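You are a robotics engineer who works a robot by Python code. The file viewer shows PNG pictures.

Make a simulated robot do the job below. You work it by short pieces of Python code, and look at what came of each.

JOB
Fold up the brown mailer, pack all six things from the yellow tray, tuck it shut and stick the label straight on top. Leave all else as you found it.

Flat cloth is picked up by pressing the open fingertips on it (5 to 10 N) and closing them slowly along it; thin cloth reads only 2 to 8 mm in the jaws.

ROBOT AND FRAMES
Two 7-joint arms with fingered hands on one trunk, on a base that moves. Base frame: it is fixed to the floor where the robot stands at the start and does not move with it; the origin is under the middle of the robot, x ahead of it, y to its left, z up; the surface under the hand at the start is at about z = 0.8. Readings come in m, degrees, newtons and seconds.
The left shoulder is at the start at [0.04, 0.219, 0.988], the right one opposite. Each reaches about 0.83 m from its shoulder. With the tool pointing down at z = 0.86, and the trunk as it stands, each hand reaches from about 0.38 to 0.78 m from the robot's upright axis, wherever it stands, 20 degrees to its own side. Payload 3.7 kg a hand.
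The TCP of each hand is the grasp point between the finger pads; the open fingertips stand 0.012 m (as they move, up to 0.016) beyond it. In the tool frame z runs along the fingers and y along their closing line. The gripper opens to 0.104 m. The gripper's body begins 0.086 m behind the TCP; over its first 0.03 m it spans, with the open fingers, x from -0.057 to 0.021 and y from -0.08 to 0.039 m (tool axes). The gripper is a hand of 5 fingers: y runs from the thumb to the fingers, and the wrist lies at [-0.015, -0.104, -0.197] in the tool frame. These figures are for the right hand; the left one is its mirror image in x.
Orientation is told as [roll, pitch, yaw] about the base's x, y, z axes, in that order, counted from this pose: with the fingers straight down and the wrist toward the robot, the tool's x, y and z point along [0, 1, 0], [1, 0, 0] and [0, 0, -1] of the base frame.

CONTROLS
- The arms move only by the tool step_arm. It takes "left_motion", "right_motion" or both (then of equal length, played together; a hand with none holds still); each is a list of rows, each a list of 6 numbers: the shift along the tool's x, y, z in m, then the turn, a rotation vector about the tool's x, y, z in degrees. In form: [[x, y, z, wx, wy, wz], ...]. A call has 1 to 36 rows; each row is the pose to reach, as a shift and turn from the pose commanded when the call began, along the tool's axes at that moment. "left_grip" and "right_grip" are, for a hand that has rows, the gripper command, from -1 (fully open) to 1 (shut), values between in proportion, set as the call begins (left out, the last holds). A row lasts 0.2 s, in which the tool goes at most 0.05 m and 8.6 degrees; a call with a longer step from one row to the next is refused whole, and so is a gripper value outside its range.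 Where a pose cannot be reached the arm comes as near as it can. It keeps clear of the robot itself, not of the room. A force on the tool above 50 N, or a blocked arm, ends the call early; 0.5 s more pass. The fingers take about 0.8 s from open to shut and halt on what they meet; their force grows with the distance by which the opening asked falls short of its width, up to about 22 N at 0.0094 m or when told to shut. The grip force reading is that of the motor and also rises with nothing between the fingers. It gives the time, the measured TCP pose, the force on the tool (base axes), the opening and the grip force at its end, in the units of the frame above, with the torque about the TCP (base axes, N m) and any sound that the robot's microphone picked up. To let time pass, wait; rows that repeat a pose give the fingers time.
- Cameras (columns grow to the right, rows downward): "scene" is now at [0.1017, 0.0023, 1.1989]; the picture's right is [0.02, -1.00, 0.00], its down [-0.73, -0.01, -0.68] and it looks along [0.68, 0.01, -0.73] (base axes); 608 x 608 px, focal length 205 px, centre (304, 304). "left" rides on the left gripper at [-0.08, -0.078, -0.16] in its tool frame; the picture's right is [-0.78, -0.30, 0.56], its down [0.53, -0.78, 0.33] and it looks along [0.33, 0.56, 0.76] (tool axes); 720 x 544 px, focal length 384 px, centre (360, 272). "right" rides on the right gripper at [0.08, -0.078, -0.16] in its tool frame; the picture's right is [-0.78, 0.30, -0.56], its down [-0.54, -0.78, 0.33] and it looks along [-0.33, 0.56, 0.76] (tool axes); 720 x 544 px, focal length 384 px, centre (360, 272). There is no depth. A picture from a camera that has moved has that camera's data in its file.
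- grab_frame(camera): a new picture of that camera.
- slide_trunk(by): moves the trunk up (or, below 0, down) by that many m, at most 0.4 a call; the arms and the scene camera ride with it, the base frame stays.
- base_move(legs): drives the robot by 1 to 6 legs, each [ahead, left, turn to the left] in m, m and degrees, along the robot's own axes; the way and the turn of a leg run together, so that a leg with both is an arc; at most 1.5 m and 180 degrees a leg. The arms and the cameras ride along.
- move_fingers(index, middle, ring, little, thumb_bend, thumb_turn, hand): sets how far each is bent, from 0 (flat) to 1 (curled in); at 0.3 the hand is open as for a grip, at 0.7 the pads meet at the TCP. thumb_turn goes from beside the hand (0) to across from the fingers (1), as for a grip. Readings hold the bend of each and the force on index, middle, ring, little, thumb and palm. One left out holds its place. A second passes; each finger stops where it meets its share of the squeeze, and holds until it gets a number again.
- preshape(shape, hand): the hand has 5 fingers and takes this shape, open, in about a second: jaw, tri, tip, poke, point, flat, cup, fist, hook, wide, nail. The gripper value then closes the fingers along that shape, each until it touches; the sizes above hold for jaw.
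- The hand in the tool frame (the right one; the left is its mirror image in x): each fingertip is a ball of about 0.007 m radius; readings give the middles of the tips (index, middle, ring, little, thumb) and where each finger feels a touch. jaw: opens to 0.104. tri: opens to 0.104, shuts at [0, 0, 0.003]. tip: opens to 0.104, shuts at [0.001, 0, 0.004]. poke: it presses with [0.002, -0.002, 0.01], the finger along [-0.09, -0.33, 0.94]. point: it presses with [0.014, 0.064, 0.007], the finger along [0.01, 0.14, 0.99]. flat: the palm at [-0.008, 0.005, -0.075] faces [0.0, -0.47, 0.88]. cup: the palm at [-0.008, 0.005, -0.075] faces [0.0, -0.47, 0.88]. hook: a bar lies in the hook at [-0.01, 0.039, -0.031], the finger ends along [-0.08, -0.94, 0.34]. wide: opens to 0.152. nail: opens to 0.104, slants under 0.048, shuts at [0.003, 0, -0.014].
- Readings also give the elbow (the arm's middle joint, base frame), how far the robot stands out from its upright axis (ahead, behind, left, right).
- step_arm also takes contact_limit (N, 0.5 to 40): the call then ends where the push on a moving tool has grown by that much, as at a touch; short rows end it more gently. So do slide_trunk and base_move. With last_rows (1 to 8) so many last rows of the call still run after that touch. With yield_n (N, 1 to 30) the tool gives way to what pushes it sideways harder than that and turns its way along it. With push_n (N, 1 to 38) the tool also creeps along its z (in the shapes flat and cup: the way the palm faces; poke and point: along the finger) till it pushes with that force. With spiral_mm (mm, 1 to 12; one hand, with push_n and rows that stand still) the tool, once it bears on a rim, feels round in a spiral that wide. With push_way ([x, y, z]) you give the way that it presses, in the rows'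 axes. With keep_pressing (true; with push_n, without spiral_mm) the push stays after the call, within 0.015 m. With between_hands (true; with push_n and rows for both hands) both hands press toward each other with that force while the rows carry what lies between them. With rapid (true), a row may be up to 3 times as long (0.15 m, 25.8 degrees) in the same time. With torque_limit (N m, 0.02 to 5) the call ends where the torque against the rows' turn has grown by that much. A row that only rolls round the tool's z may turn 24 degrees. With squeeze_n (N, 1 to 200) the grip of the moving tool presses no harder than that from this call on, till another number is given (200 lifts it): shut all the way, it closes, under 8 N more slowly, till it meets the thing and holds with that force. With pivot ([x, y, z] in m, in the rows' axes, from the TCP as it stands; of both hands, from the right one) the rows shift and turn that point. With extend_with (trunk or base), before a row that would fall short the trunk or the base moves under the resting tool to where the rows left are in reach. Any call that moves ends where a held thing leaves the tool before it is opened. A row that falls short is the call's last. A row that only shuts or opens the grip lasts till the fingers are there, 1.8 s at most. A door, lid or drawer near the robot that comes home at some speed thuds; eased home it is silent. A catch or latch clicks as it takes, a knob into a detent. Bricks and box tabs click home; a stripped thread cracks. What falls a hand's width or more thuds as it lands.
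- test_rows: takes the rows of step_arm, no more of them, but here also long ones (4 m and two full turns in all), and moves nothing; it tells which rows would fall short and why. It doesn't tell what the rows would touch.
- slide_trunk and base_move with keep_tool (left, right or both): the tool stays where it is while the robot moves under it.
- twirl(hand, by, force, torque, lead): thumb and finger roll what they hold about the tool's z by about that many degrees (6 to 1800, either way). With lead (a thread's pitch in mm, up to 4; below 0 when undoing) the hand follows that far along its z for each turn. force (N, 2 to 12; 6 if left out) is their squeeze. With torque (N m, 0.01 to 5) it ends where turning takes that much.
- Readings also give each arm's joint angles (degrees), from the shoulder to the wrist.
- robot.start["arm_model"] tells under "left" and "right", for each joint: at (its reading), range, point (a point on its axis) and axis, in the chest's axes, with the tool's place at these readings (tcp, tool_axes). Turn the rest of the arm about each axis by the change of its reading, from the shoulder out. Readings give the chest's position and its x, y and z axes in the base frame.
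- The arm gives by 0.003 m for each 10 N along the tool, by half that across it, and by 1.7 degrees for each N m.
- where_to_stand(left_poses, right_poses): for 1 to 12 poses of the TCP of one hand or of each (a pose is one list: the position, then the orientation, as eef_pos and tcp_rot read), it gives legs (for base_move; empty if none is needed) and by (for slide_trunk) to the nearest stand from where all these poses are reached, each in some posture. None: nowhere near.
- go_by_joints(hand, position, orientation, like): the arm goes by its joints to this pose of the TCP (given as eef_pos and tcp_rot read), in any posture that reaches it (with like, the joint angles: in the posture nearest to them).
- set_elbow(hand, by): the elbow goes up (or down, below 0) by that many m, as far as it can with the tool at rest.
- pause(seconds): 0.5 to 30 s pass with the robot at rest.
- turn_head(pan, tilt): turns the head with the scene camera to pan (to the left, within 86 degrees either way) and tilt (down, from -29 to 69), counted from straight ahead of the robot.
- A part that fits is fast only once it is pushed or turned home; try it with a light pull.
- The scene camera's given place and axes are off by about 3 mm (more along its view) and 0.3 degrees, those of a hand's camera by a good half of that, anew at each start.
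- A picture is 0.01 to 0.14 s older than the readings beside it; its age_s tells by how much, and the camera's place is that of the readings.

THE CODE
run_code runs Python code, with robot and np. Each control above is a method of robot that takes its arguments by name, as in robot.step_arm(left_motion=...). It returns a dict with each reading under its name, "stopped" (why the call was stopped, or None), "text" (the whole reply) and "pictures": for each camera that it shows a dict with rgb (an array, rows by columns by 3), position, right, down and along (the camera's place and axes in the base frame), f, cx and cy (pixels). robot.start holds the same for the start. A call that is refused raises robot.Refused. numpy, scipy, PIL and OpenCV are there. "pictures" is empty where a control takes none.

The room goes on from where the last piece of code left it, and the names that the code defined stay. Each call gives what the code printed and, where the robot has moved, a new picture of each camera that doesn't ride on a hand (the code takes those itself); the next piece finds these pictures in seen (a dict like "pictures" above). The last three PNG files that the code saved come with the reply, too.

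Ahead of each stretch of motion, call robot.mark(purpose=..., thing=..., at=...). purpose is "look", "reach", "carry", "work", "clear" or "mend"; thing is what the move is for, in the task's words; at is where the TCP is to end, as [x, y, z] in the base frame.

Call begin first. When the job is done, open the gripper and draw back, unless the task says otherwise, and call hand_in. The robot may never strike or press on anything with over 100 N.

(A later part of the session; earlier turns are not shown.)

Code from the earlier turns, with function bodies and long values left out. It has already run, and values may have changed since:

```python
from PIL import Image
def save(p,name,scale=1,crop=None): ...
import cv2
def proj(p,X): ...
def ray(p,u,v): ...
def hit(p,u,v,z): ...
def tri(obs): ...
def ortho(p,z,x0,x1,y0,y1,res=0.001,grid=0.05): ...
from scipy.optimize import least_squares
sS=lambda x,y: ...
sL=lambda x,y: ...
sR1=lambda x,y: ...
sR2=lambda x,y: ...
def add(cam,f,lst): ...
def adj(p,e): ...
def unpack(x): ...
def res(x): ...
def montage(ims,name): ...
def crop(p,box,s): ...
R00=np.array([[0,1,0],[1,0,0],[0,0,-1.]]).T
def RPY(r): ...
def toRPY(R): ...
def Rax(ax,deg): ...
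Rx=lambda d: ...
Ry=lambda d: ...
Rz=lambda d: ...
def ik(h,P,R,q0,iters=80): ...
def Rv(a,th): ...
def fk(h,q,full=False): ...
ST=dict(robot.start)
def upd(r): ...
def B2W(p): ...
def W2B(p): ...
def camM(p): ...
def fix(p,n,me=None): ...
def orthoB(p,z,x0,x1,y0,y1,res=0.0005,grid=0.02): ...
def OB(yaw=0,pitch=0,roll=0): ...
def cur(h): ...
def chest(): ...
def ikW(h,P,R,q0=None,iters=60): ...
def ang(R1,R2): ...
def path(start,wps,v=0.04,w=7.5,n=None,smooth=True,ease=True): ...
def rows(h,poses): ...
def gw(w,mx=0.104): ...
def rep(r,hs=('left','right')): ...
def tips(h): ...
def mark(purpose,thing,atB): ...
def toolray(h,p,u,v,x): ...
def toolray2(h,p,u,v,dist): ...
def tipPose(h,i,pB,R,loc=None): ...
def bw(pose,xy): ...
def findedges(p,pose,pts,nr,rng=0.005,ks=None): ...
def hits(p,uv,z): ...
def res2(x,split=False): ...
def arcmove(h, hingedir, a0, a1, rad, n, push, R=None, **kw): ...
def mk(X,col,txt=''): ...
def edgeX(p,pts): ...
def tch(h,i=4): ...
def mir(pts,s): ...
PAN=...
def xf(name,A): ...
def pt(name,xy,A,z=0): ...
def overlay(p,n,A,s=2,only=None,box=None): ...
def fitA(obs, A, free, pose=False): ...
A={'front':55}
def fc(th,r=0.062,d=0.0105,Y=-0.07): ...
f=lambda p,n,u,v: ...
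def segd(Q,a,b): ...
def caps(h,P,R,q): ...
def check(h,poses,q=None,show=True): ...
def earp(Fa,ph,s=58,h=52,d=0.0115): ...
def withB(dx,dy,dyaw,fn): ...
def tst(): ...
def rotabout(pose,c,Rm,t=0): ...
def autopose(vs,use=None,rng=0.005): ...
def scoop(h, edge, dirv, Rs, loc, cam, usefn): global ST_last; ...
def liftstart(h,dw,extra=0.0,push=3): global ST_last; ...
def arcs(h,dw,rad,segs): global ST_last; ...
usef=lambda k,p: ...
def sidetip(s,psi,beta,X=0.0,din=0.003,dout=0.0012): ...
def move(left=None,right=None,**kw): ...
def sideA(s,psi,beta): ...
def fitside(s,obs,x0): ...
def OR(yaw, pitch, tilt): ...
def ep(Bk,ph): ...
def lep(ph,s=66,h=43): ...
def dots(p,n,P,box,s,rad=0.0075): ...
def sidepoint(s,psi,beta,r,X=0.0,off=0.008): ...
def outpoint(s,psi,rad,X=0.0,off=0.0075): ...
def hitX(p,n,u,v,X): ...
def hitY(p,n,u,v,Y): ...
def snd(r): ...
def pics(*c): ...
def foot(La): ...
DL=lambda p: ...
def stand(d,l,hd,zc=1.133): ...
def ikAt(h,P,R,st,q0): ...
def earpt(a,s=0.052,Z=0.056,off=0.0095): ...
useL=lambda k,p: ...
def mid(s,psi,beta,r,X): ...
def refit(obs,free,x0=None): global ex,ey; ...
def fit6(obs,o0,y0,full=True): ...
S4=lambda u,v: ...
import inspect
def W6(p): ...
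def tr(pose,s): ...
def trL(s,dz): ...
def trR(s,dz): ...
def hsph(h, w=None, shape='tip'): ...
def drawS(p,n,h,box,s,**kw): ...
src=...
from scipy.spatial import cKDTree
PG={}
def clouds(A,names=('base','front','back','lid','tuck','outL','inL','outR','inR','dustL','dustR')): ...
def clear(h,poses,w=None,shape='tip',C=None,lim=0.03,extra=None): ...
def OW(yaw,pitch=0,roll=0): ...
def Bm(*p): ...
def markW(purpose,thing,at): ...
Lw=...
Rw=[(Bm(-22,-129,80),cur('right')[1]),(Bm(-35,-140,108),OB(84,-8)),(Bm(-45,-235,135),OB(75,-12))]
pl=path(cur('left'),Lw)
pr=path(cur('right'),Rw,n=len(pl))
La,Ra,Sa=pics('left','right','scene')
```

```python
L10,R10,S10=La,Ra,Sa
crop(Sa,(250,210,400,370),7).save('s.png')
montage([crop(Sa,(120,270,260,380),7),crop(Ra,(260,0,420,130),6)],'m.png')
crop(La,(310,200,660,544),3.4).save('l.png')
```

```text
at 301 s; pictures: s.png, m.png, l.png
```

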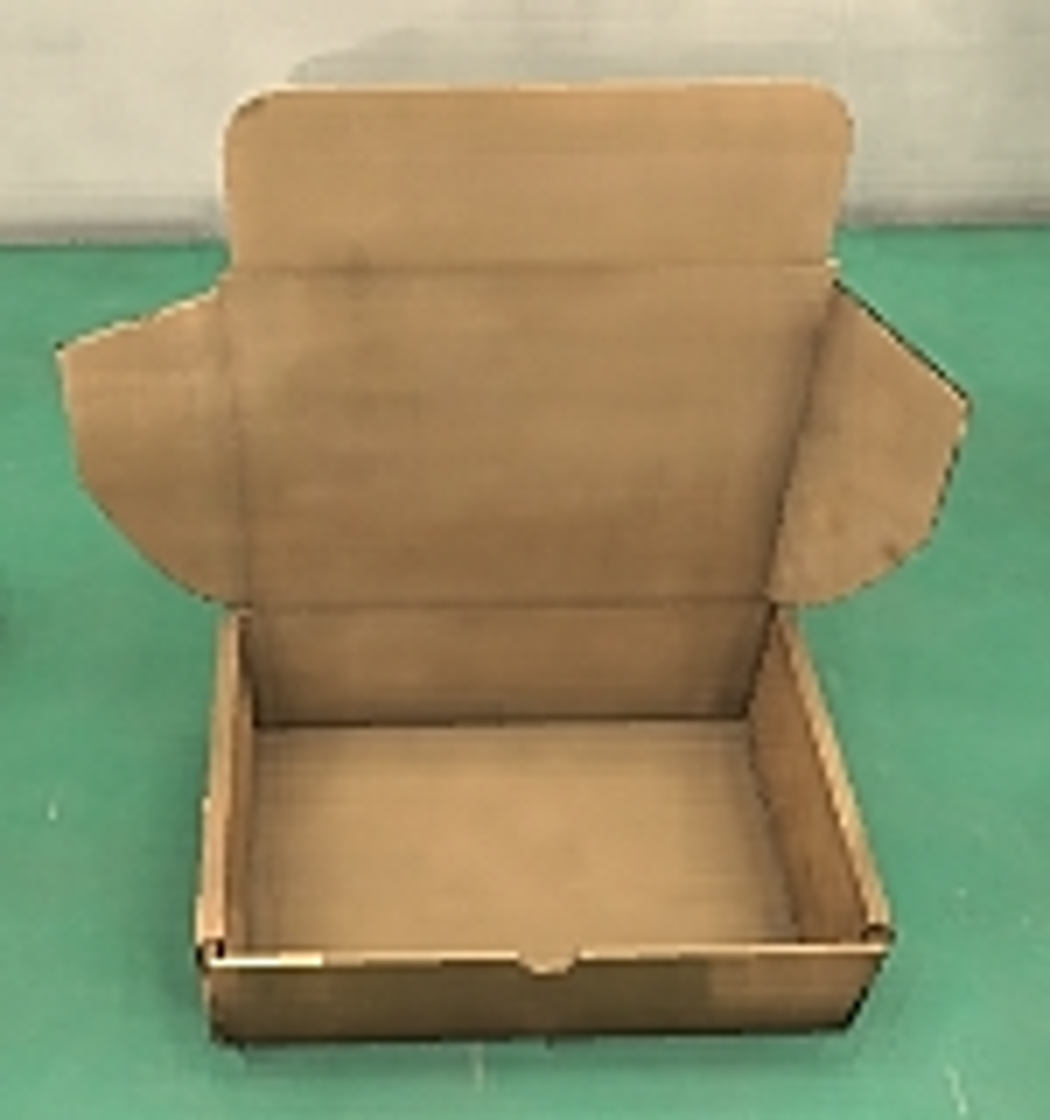

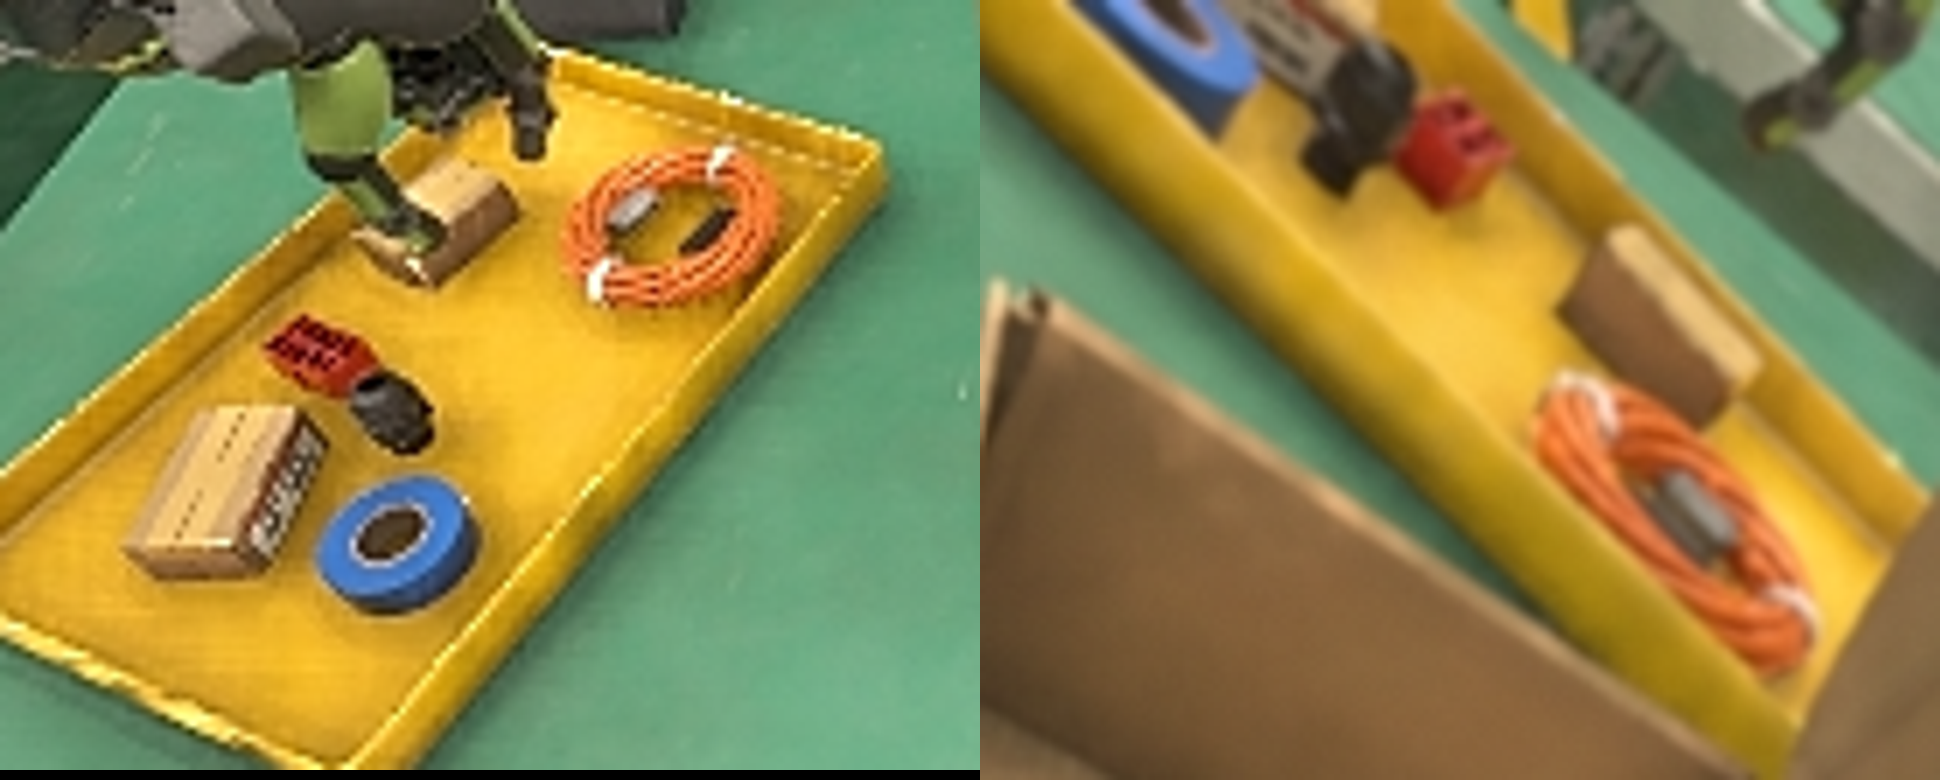

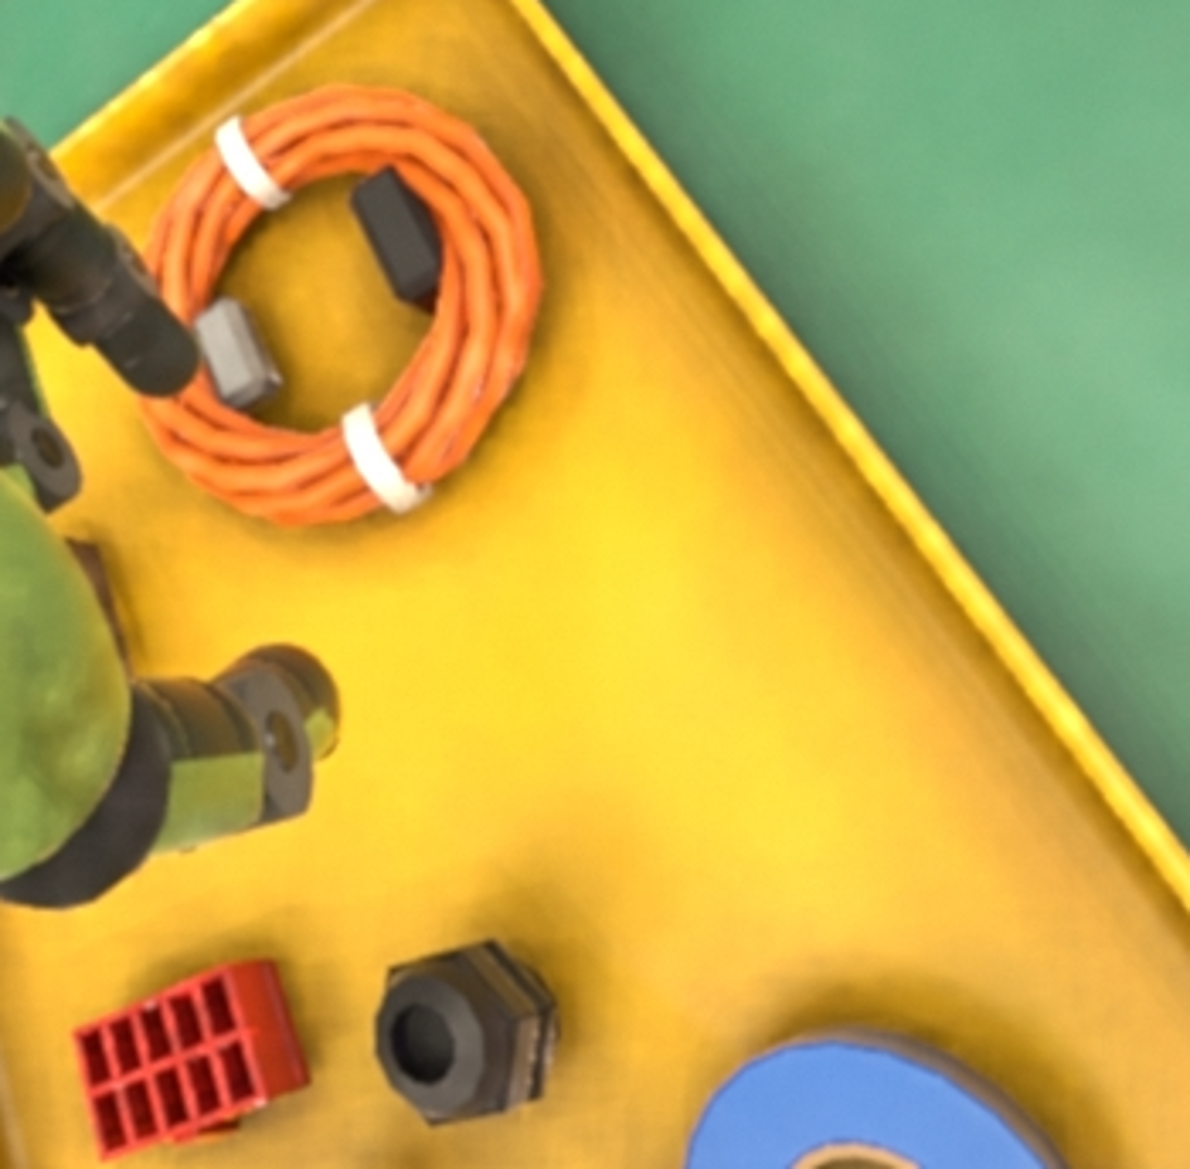

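```python
Lf,Rf,Sf=fix(La,'L'),fix(Ra,'R'),fix(Sa,'S')
l=lambda u,v:(Lf,u/3.4+310,v/3.4+200);s=lambda u,v:(Sf,u/7+120,v/7+270);rr=lambda u,v:(Rf,(u-980)/6+260,v/6)
for n,o in dict(tie1=[l(375,460),s(598,277),rr(1585,392)],tie2=[l(245,160),s(718,157),rr(1790,600)],gland=[l(422,1040),s(368,390),rr(1372,50)],red=[l(165,1062),s(310,350),rr(1470,125)],tape=[s(390,535),rr(1175,12),l(862,1210)]).items():
    X,res=tri(o);print(n,np.round(X,4),res)
sb=lambda u,v:(u/7+250,v/7+210)
obs=[(Sa,'S','base',(84,120.5),*sb(257,727)),(Sa,'S','base',(84,-120.5),*sb(745,715)),(Sa,'S','base',(-85,128),*sb(215,1042)),(Sa,'S','base',(-85,-128),*sb(850,1025)),
(Sa,'S','dustL',(294,183),*sb(58,352)),(Sa,'S','dustR',(294,-183),*sb(970,402)),(Sa,'S','lid',(323,-117),*sb(838,262)),
(Ra,'R','base',(-85,-129),258/1.3,366/1.3),(Ra,'R','base',(-84,120.5),328/1.3,148/1.3),(Ra,'R','base',(84,120.5),460/1.3,217/1.3),(Ra,'R','base',(85,-129),472/1.3,432/1.3),
(Ra,'R','lid',(323,-117),783/1.3,247/1.3),(Ra,'R','dustL',(294,183),612/1.3,38/1.3),(La,'L','base',(85,129),1048/1.6,88/1.6)]
refit(obs,['lid','dustR','dustL'])
montage([Image.fromarray(ortho(Lf,0.817,0.34,0.50,0.47,0.63,0.0002,0.01))],'o.png')
```

```text
tie1 [0.3746 0.5631 0.8254] [array([-0.7,  1.1]), array([ 0.4, -0.3]), array([-0.5, -0.3])]
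tie2 [0.4586 0.548  0.8274] [array([-1. , -0.4]), array([0.1, 0.4]), array([ 0.3, -0.2])]
gland [0.2774 0.6058 0.843 ] [array([2.8, 5.7]), array([0.3, 0.4]), array([2.1, 0.8])]
red [0.3028 0.6671 0.8252] [array([-0.6,  1.1]), array([ 0.3, -0.6]), array([-1.,  0.])]
tape [0.2298 0.5648 0.8247] [array([ 1.1, -0.8]), array([-0.1,  0.7]), array([2.3, 9.7])]
{'lid': np.float64(1.3), 'dustR': np.float64(49.0), 'dustL': np.float64(2.4)} {'o': array([0.39553535, 0.16495151, 0.803     ]), 'yaw': np.float64(15.8345945601476)} res [ -0.4  -0.2  -0.1   0.4   0.5  -0.3  -1.3   0.6   0.4  -0.    0.3   0.5
   0.    1.2  -0.1   0.9 -10.4  -6.1   1.8   5.7   1.7   1.2  -3.3   3.3
  -0.4   0.3  -4.8   0.1]
at 301 s; pictures: o.png
```

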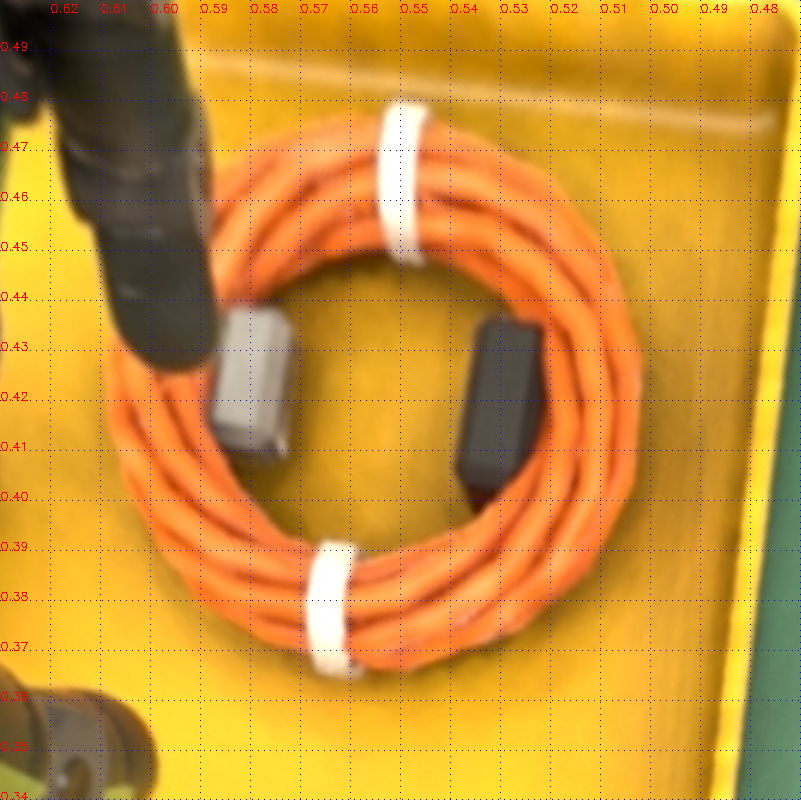

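```python
g=np.array([0.376,0.5605,0.8172]);Rg=OW(-9)
markW('reach','orange cable coil',g)
move(left=[(g+[-0.004,0,0.045],Rg),(g,Rg)],v=0.03,lg=gw(0.038))
La,=pics('left');crop(La,(200,180,560,480),2.5).save('l.png');print(cur('left')[0],ST['left_touch'] if 'left_touch' in ST else None)
```

```text
left_touch : [[-0.0021, 0.0287, 0.0112], None, None, None, None]
   left joints allow a turn about the tool's z of : [80.0, -170.0]
L t=302.2 B [ 90.3 386.1  13.6] rpy [  0.   -0.3 -24.6] F [1.  0.1 1.3] w 0.0381 ff [1.6, 0.0, 0.0, 0.1, 0.0, 0.0]
[0.3771 0.561  0.8166] [[-0.0021, 0.0287, 0.0112], None, None, None, None]
at 302 s; pictures: scene, l.png
```

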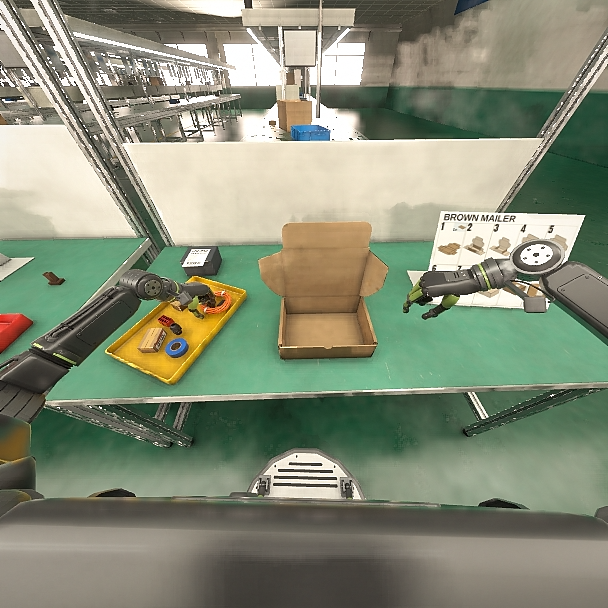

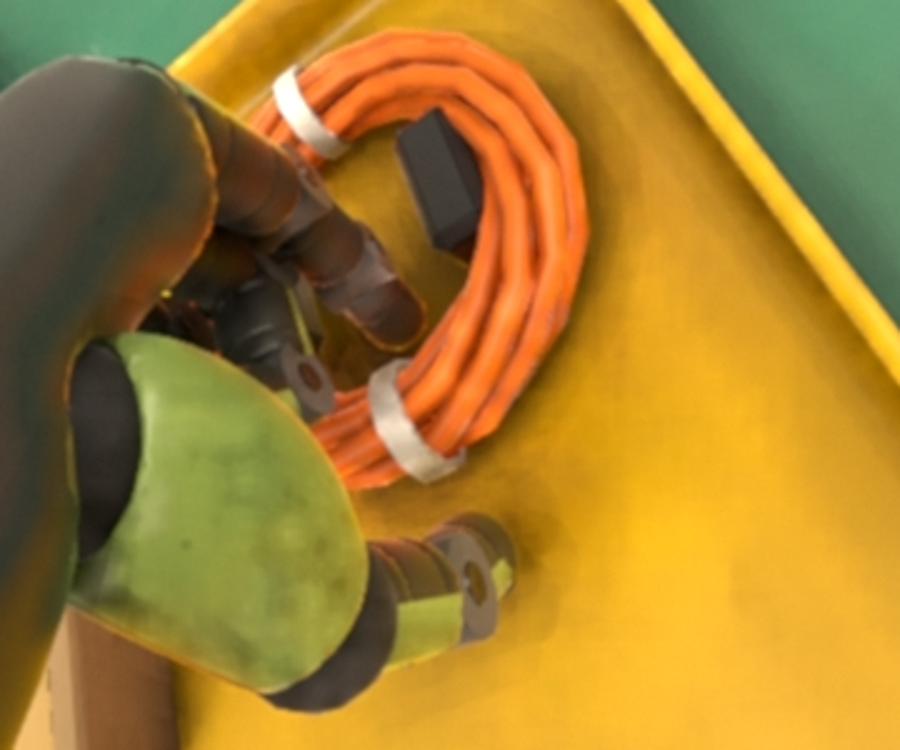

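```python
P,Rg=cur('left')
r=move(left=[(P+[0,0,0.0015],Rg)]*4,raw=True,lg=1,squeeze_n=14)
print(ST['left_touch'])
ring=np.array([[0.043*np.cos(a),0.0435+0.043*np.sin(a),0.002,0.012] for a in np.linspace(0,6.28,24)])
W=[(P+[-0.004,0,0.05],Rg),(Bm(45,335,118),OB(-36)),(Bm(-8,200,128),OB(-60)),(Bm(0,50,122),OB(-70)),(Bm(6,-3,85),OB(-70))]
pl=path(cur('left'),W);clear('left',pl,0.022,extra=ring);check('left',pl)
move(left=W+[(Bm(6,-3,13),OB(-70))],test=True)
```

```text
left_mean force : [-0.13, -0.08, -0.16]
   left_touch : [[-0.001, 0.0125, 0.0049], None, None, None, [0.0001, -0.0097, 0.0034]]
   right_mean force : [-0.05, 0.08, -0.04]
   left joints allow a turn about the tool's z of : [80.0, -170.0]
L t=303.4 B [ 89.6 386.   15.6] rpy [ -0.1  -0.1 -24.6] F [ 0.5  0.3 -0.7] w 0.0188 ff [6.5, 0.0, 0.1, 0.1, 6.3, 0.0]
[[-0.001, 0.0125, 0.0049], None, None, None, [0.0001, -0.0097, 0.0034]]
left {'dustL': (15, 'row6', (29, 75, 2)), 'lid': (16, 'row13', (41, 55, 2)), 'back': (17, 'row13', (41, 55, 2)), 'outR': (29, 'row13', (-14, 84, 2)), 'inR': (21, 'row13', (-14, 84, 2))}
left {'easel': (np.float64(0.368), 'palm'), 'table': (np.float64(0.113), 'palm')} [ 62.  16. -60.  92.  65. -73.  -4.]
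16 rows: every row is in reach
left fingertips at the last pose, as now bent (base frame): [[0.41, 0.149, 0.811], [0.406, 0.171, 0.864], [0.417, 0.184, 0.871], [0.425, 0.191, 0.879], [0.392, 0.176, 0.812]]
at 303 s; pictures: scene
```

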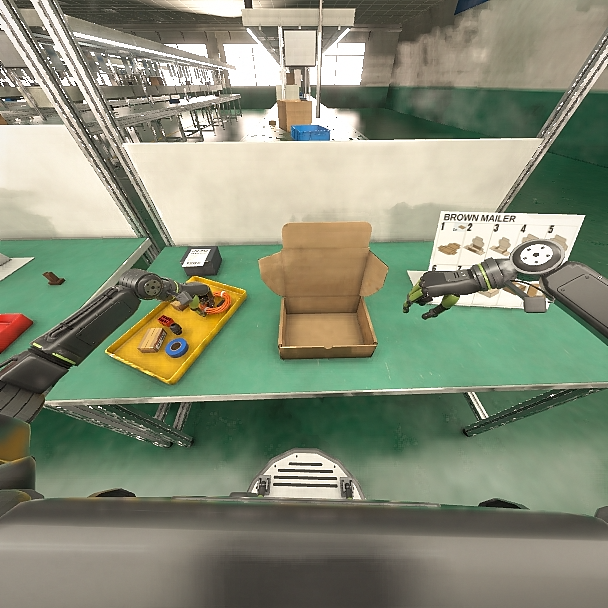

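```python
markW('carry','orange cable coil',Bm(6,-3,14))
move(left=[(P+[-0.003,0,0.03],Rg),(P+[-0.012,-0.012,0.075],OB(-28))],v=0.03)
La,Ra=pics('left','right');montage([crop(La,(200,180,560,480),2.2),crop(Ra,(260,0,460,150),4.4)],'m.png');print(ST['left_touch'])
```

```text
left_touch : [[0.0003, 0.0124, 0.0039], None, None, None, [0.0001, -0.0094, 0.0036]]
   left joints allow a turn about the tool's z of : [100.0, -190.0]
L t=304.7 B [ 75.6 378.   89.4] rpy [ -0.   -0.1 -28.2] F [ 0.3 -0.3 -1.1] w 0.0177 ff [13.1, 0.0, 0.1, 0.1, 13.0, 0.1]
[[0.0003, 0.0124, 0.0039], None, None, None, [0.0001, -0.0094, 0.0036]]
at 305 s; pictures: scene, m.png
```

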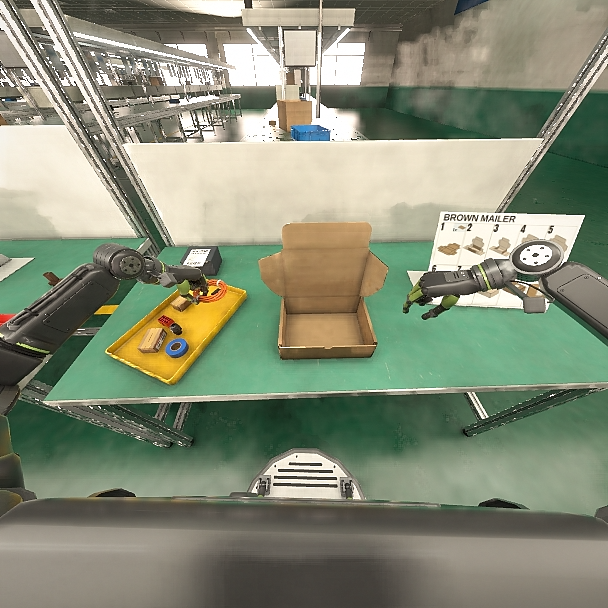

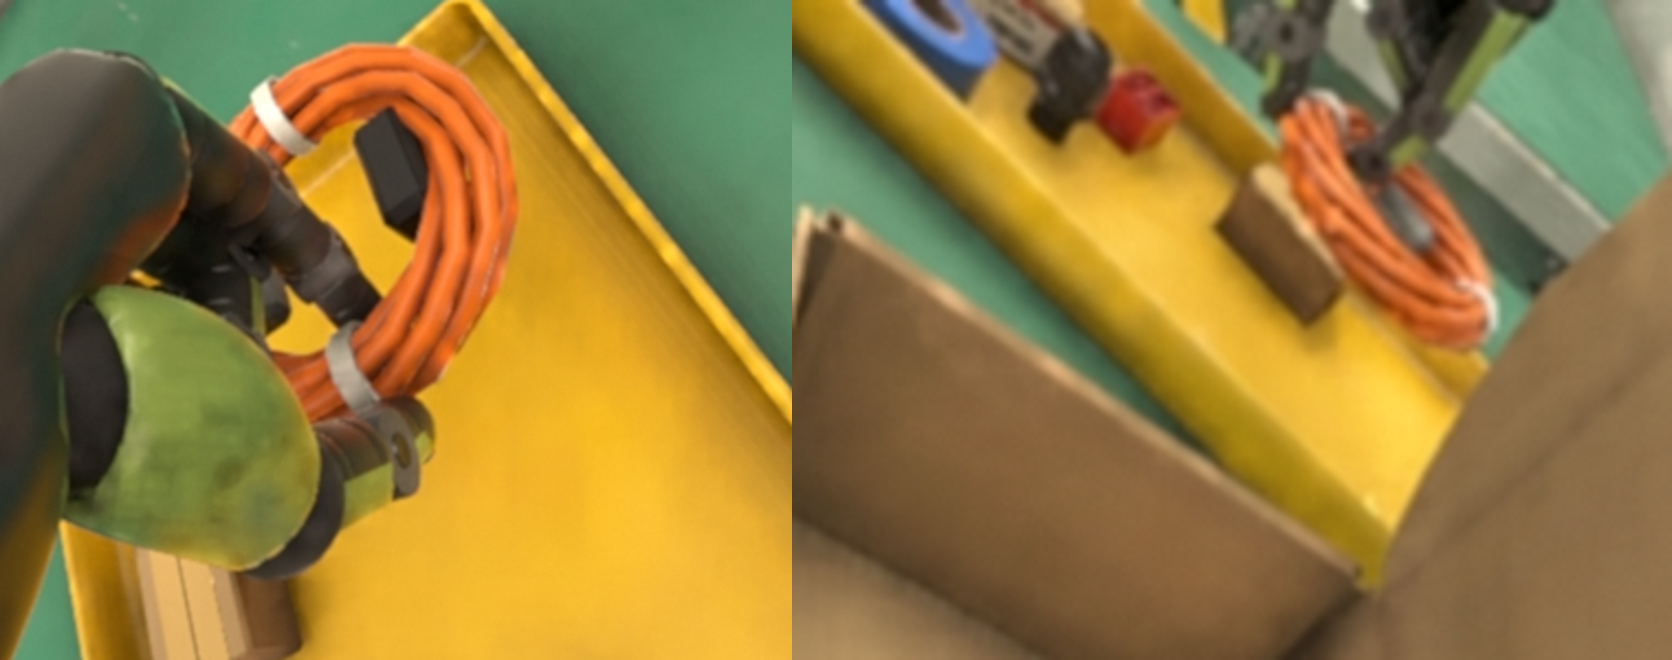

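```python
L11,R11=La,Ra;S11=seen['scene']
W=[(Bm(35,315,120),OB(-40)),(Bm(-12,195,128),OB(-62)),(Bm(0,45,120),OB(-70)),(Bm(6,-2,80),OB(-70)),(Bm(7,-3,15.5),OB(-70))]
pl=path(cur('left'),W,v=0.036);clear('left',pl,0.022,extra=ring)
move(left=W,v=0.036)
La,Ra=pics('left','right');montage([crop(La,(100,50,650,500),1.6),crop(Ra,(170,0,570,360),2)],'m.png');print(ST['left_touch'])
```

```text
left {'dustL': (17, 'row4', (20, 82, 2)), 'lid': (16, 'row12', (41, 55, 2)), 'back': (8, 'row14', (41, 55, 2)), 'outR': (28, 'row14', (-14, 84, 2)), 'inR': (20, 'row14', (-14, 84, 2)), 'base': (2, 'row14', (43, 43, 2))}
   left_touch : [[0.0007, 0.0113, 0.0026], None, None, None, [0.0005, -0.0102, 0.0025]]
   left joints allow a turn about the tool's z of : [90.0, -160.0]
L t=308.2 B [ 4.9 -4.9 14.9] rpy [  0.   -0.1 -70. ] F [-0.3 -0.1 -0.1] w 0.0193 ff [12.6, 0.1, 0.1, 0.0, 12.5, 0.1]
[[0.0007, 0.0113, 0.0026], None, None, None, [0.0005, -0.0102, 0.0025]]
at 308 s; pictures: scene, m.png
```

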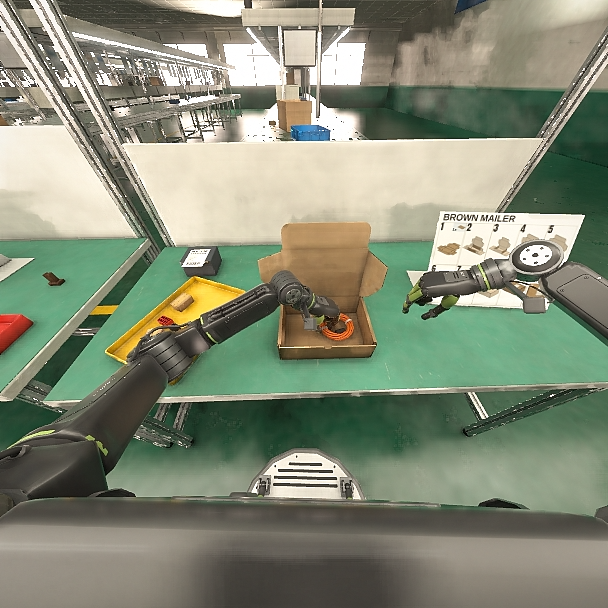

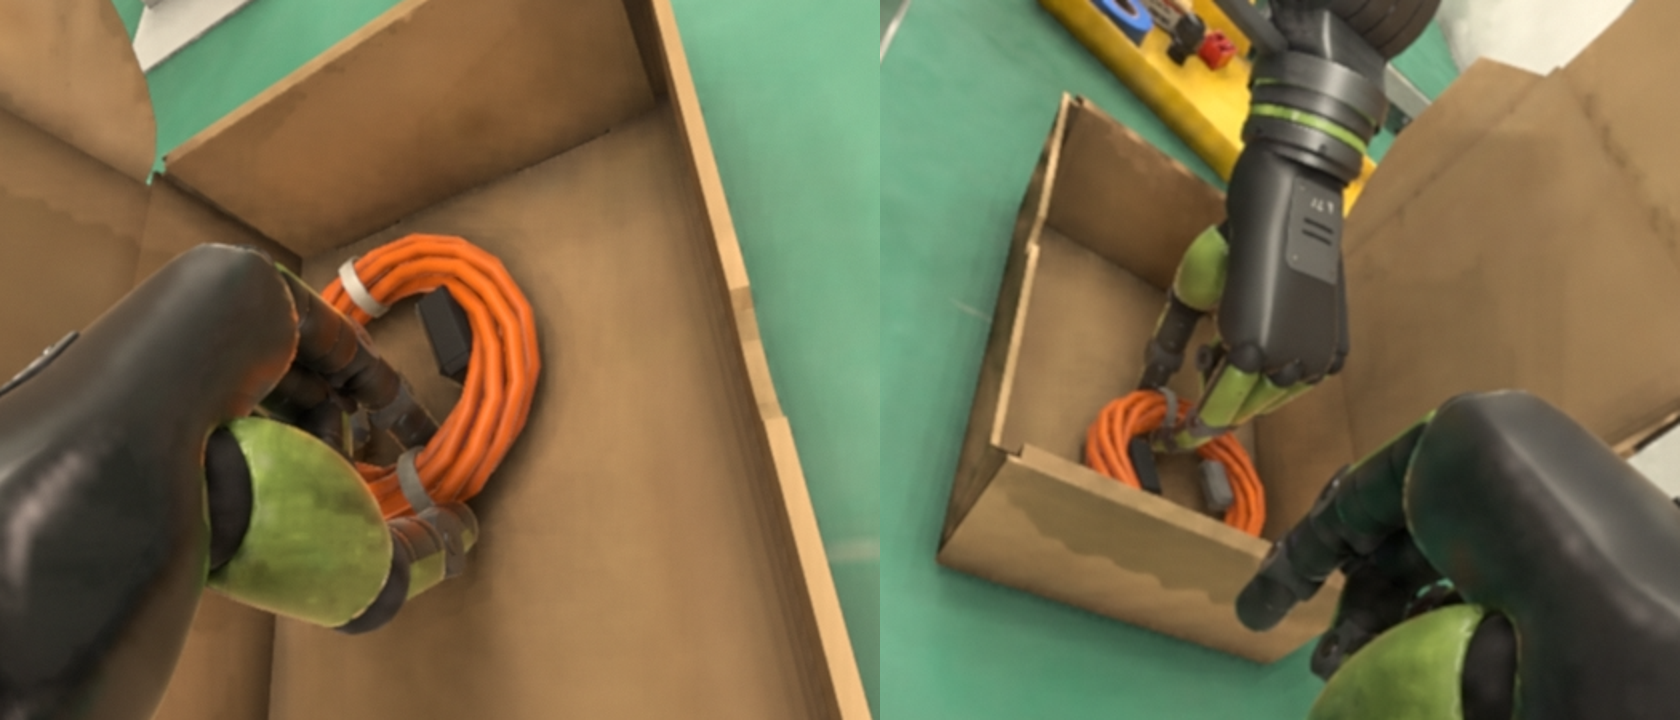

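```python
S12=seen['scene']
montage([crop(S12,(160,280,210,320),16),crop(L11,(230,400,380,544),4.4)],'m.png')
montage([crop(S10,(130,310,180,360),14),crop(R10,(340,25,400,85),11)],'n.png')
```

```text
at 308 s; pictures: m.png, n.png
```

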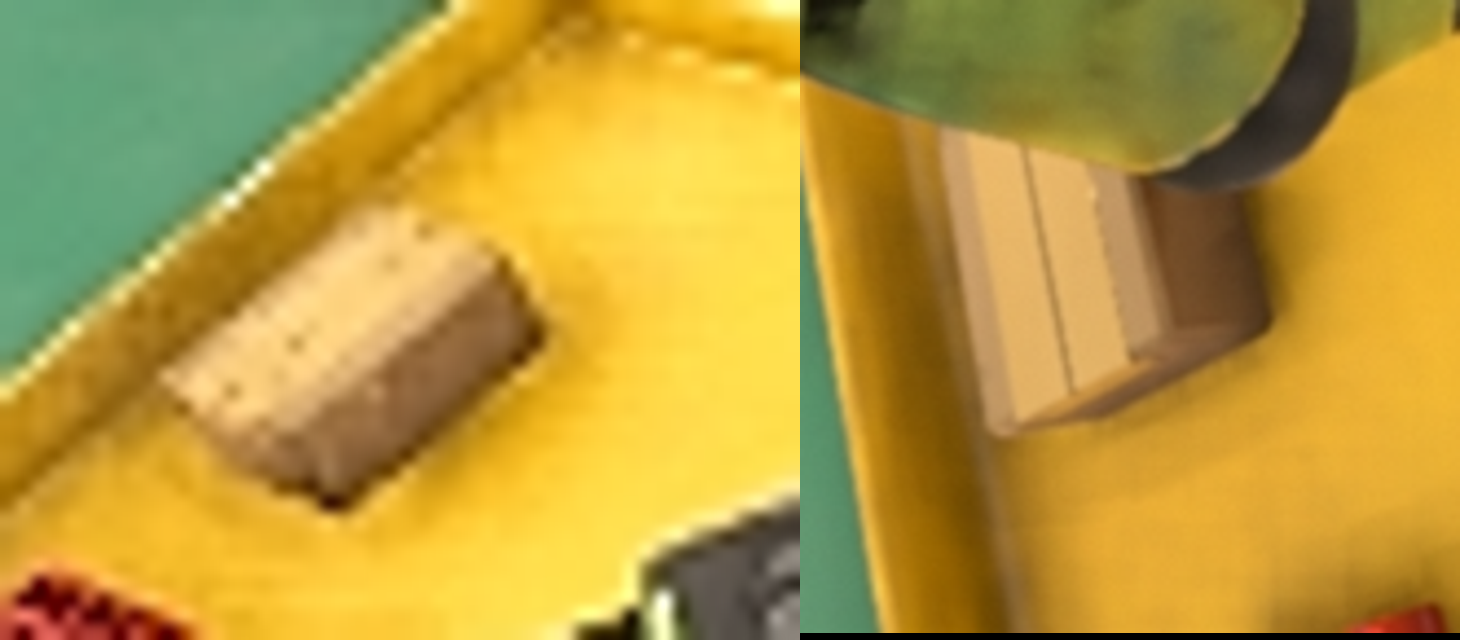

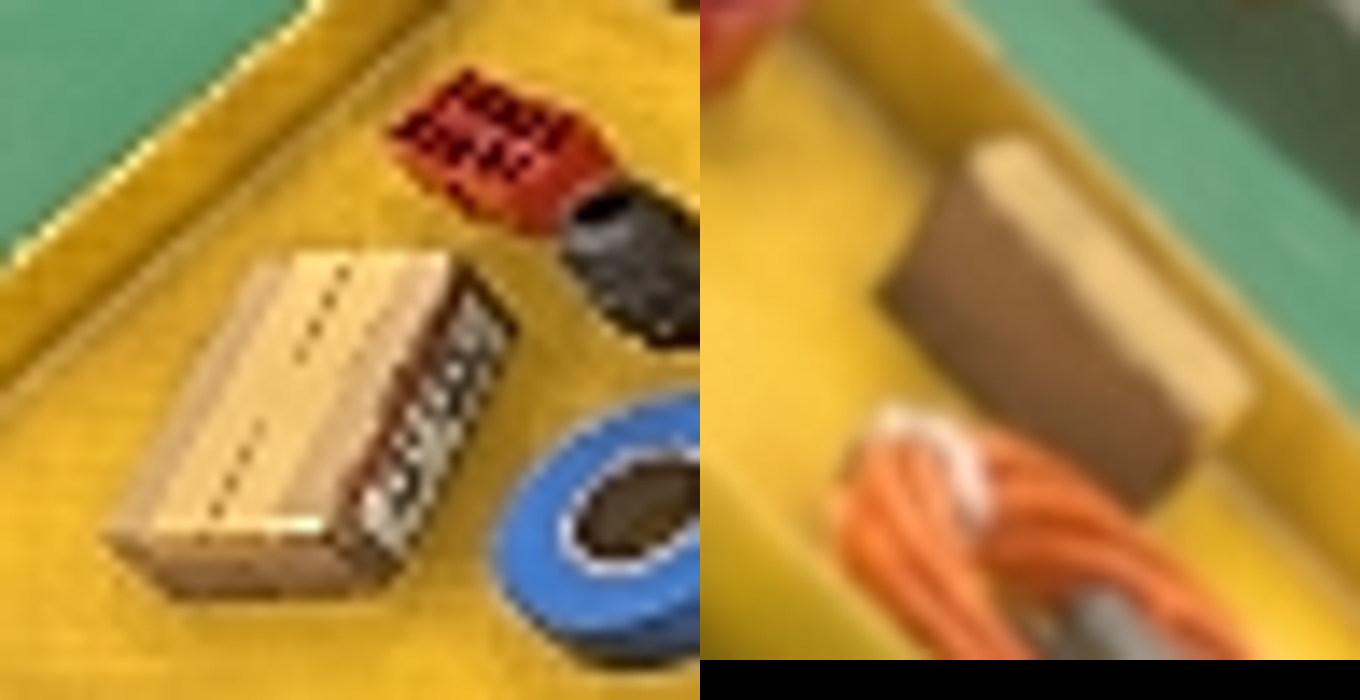

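```python
Z0=0.8055
def cub(x,c): return np.r_[x[:2],Z0]+Rz(x[2])@(np.array([c[0]*x[3]/2,c[1]*x[4]/2,c[2]*x[5]]))
def fitcub(obs,x0):
    f=lambda x:np.concatenate([proj(p,cub(x,c))-[u,v] for (p,u,v),c in obs])
    s=least_squares(f,x0,x_scale=[.001,.001,1,.001,.001,.001]);print(np.round(s.x,4),np.round(s.fun,1));return s.x
def cp(p,n,x0,y0,k,off=0):
    F=fix(p,n);return lambda u,v:(F,(u-off)/k+x0,v/k+y0)
a=cp(S12,'S',160,280,16);b=cp(L11,'L',230,400,4.4,800);c=cp(R10,'R',340,25,11,700);d=cp(S10,'S',130,310,14)
SM=fitcub([(a(160,375),(-1,1,1)),(a(280,437),(-1,-1,1)),(a(497,255),(1,-1,1)),(a(385,200),(1,1,1)),(a(337,515),(-1,-1,0)),(a(547,332),(1,-1,0)),
(b(992,437),(-1,1,1)),(b(1175,333),(-1,-1,1)),(b(1273,325),(-1,-1,0)),(c(870,295),(-1,-1,0)),(c(962,160),(-1,-1,1)),(c(1020,130),(-1,1,1)),(c(1258,392),(1,1,1)),(c(1208,440),(1,-1,1))],[0.388,0.664,-10,.065,.04,.025])
BG=fitcub([(d(103,535),(-1,1,1)),(d(327,532),(-1,-1,1)),(d(455,252),(1,-1,1)),(d(255,255),(1,1,1)),(d(520,328),(1,-1,0)),(d(385,595),(-1,-1,0)),(d(170,602),(-1,1,0))],[0.227,0.637,20,.07,.04,.025])
e=cp(L10,'L',310,200,3.4)
RD=fitcub([(e(76,1030),(1,1,1)),(e(100,1160),(-1,1,1)),(e(226,966),(1,-1,1)),(e(258,1097),(-1,-1,1)),(e(273,960),(1,-1,0)),(e(310,1085),(-1,-1,0)),(d(387,135),(-1,1,1)),(d(465,65),(1,1,1)),(d(580,118),(1,-1,1)),(d(505,190),(-1,-1,1))],[0.303,0.667,-10,.02,.04,.02])
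TRY=[hit(Lf,*uv,0.836) for uv in [(695/1.6,257/1.6),(1150/1.6,862/1.6),(430/1.6,715/1.6),(457/1.6,868/1.6)]];print(np.round(TRY,3))
```

```text
[ 0.3898  0.667  -9.2697  0.06    0.0385  0.0264] [-0.   0.3  0.8 -0.2  0.6 -0.3 -0.5  0.1  0.7  0.1  0.4  0.   0.2  0.2
 -1.1  0.6  0.8  0.  -0.2  0.6 -0.3  1.3  0.1  1.   0.1  0.1 -0.  -0.5]
[ 0.2299  0.6516 17.8623  0.0684  0.0436  0.0262] [-0.3  0.2 -0.5 -0.3  0.4  0.1  0.1  0.5 -0.  -0.4  0.2 -0.1  0.3  0.1]
[  0.3032   0.667  -10.2507   0.0229   0.0395   0.0197] [-0.7  0.   0.4 -0.6 -0.7  0.6  0.8  0.8 -0.1 -0.3  0.  -0.7 -0.3  0.2
  0.2  0.2  0.6  0.4  0.   0.4]
[[0.48  0.47  0.836]
 [0.216 0.5   0.836]
 [0.378 0.715 0.836]
 [0.312 0.725 0.836]]
at 308 s; pictures: none, as the robot has not moved
```

```python
def cubcloud(x):
    g=np.linspace(-1,1,15);P=[]
    for a_ in g:
        for b_ in g:
            P+= [cub(x,(a_,b_,1)),cub(x,(1,a_,(b_+1)/2)),cub(x,(-1,a_,(b_+1)/2)),cub(x,(a_,1,(b_+1)/2)),cub(x,(a_,-1,(b_+1)/2))]
    return cKDTree(np.array(P))
def cylcloud(c,r,h,z0=Z0):
    return cKDTree(np.array([[c[0]+rr_*np.cos(t),c[1]+rr_*np.sin(t),z0+z] for t in np.linspace(0,6.28,40) for rr_,z in [(r,zz) for zz in np.linspace(0,h,8)]+[(r*.66,h),(r*.33,h)]]))
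tc=np.array([[0.480,0.470],[0.138,0.509],[0.165,0.745],[0.510,0.697]]);tm=tc.mean(0)
tp=[np.r_[(a_+(b_-a_)*t)+(tm-(a_+(b_-a_)*t))*0.06*(1-k_),Z0+k_*0.031] for a_,b_ in zip(tc,np.roll(tc,-1,0)) for t in np.linspace(0,1,120) for k_ in np.linspace(0,1,8)]
OBS={'tray':cKDTree(np.array(tp)),'small':cubcloud(SM),'big':cubcloud(BG),'red':cubcloud(RD),'gland':cylcloud((0.2774,0.6058),0.0145,0.038),'tape':cylcloud((0.2298,0.5648),0.028,0.019),
 'disp':cubcloud([0.615,0.70,0,0.15,0.15,0.075])}
def allC(): return {**clouds(A),**OBS}
g=np.r_[SM[:2],Z0+0.0175];Rg=OW(SM[2],0,20)
P,R=cur('left')
Wa=[(Bm(3,-3,60),OB(-70)),(Bm(-3,40,120),OB(-68,0,3)),(Bm(-8,200,135),OB(-55,0,8)),(g+[-0.03,-0.10,0.10],OW(-18,0,17)),(g+[0,-0.008,0.05],Rg),(g,Rg)]
pl=path(cur('left'),Wa);clear('left',pl,0.085,C=allC());check('left',pl)
move(left=Wa,test=True)
Rp=OB(-88,0,20)
Wb=[(g+[-0.003,-0.005,0.05],Rg),(Bm(45,370,125),OB(-42,0,20)),(Bm(5,200,125),OB(-72,0,20)),(Bm(30,72,110),Rp),(Bm(48,57,70),Rp),(Bm(52,56,19),Rp)]
def cubS(x,pose):
    c=np.array([cub(x,(a_,b_,c_)) for a_ in(-1,0,1) for b_ in(-1,0,1) for c_ in(0,1)]);return np.c_[(c-pose[0])@pose[1],np.zeros(len(c))]
pl=path((g,Rg),Wb);clear('left',pl,0.07,extra=cubS(SM,(g,Rg)));check('left',pl)
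move(left=[Wb[-1]],test=True)
```

```text
left {'base': (28, 'row0', (0, -50, 2)), 'back': (28, 'row0', (47, 22, -47)), 'lid': (27, 'row0', (47, 22, -47)), 'small': (9, 'row17', (0, -50, 2)), 'red': (13, 'row17', (0, -51, -6)), 'tray': (29, 'row17', (0, -50, 2))}
left {'easel': (np.float64(0.357), 'palm'), 'table': (np.float64(0.088), 'palm')} [ 47.  57. -46.  79.  56. -51. -13.]
18 rows: every row is in reach
left fingertips at the last pose, as now bent (base frame): [[0.407, 0.667, 0.821], [0.387, 0.658, 0.882], [0.386, 0.671, 0.893], [0.387, 0.68, 0.902], [0.376, 0.673, 0.822]]
left {'outL': (14, 'row15', (0, -49, -22)), 'inL': (6, 'row15', (0, -49, -22)), 'lid': (2, 'row16', (47, 22, -47)), 'back': (3, 'row16', (47, 22, -47)), 'base': (2, 'row16', (-24, -30, 10))}
left {'easel': (np.float64(0.397), 'palm'), 'table': (np.float64(0.087), 'palm')} [ 55.  26. -63.  92.  64. -58. -38.]
5 rows: every row is in reach
left fingertips at the last pose, as now bent (base frame): [[0.438, 0.22, 0.818], [0.42, 0.233, 0.88], [0.431, 0.24, 0.891], [0.44, 0.244, 0.9], [0.429, 0.25, 0.82]]
at 308 s; pictures: scene
```

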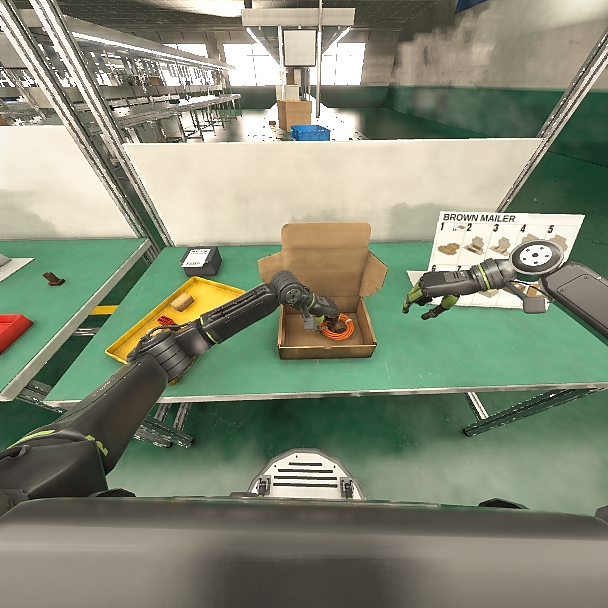

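```python
markW('reach','small carton',g)
pl=path(cur('left'),Wa)
move(left=[(P+[0,0,-0.0008],R)]*2+pl,raw=True,lg=gw(0.083))
La,Ra=pics('left','right');montage([crop(La,(200,180,560,480),2.4),crop(Ra,(170,0,570,360),2)],'m.png');print(cur('left')[0]-g)
```

```text
left joints allow a turn about the tool's z of : [70.0, -150.0]
L t=313.7 B [133.8 484.6  19.5] rpy [ 19.9  -0.1 -25.1] F [ 0.3 -0.3 -0.1] w 0.0814 ff [0.0, 0.0, 0.1, 0.1, 0.0, 0.0]
[ 0.00220571  0.00065919 -0.0005    ]
at 314 s; pictures: scene, m.png
```

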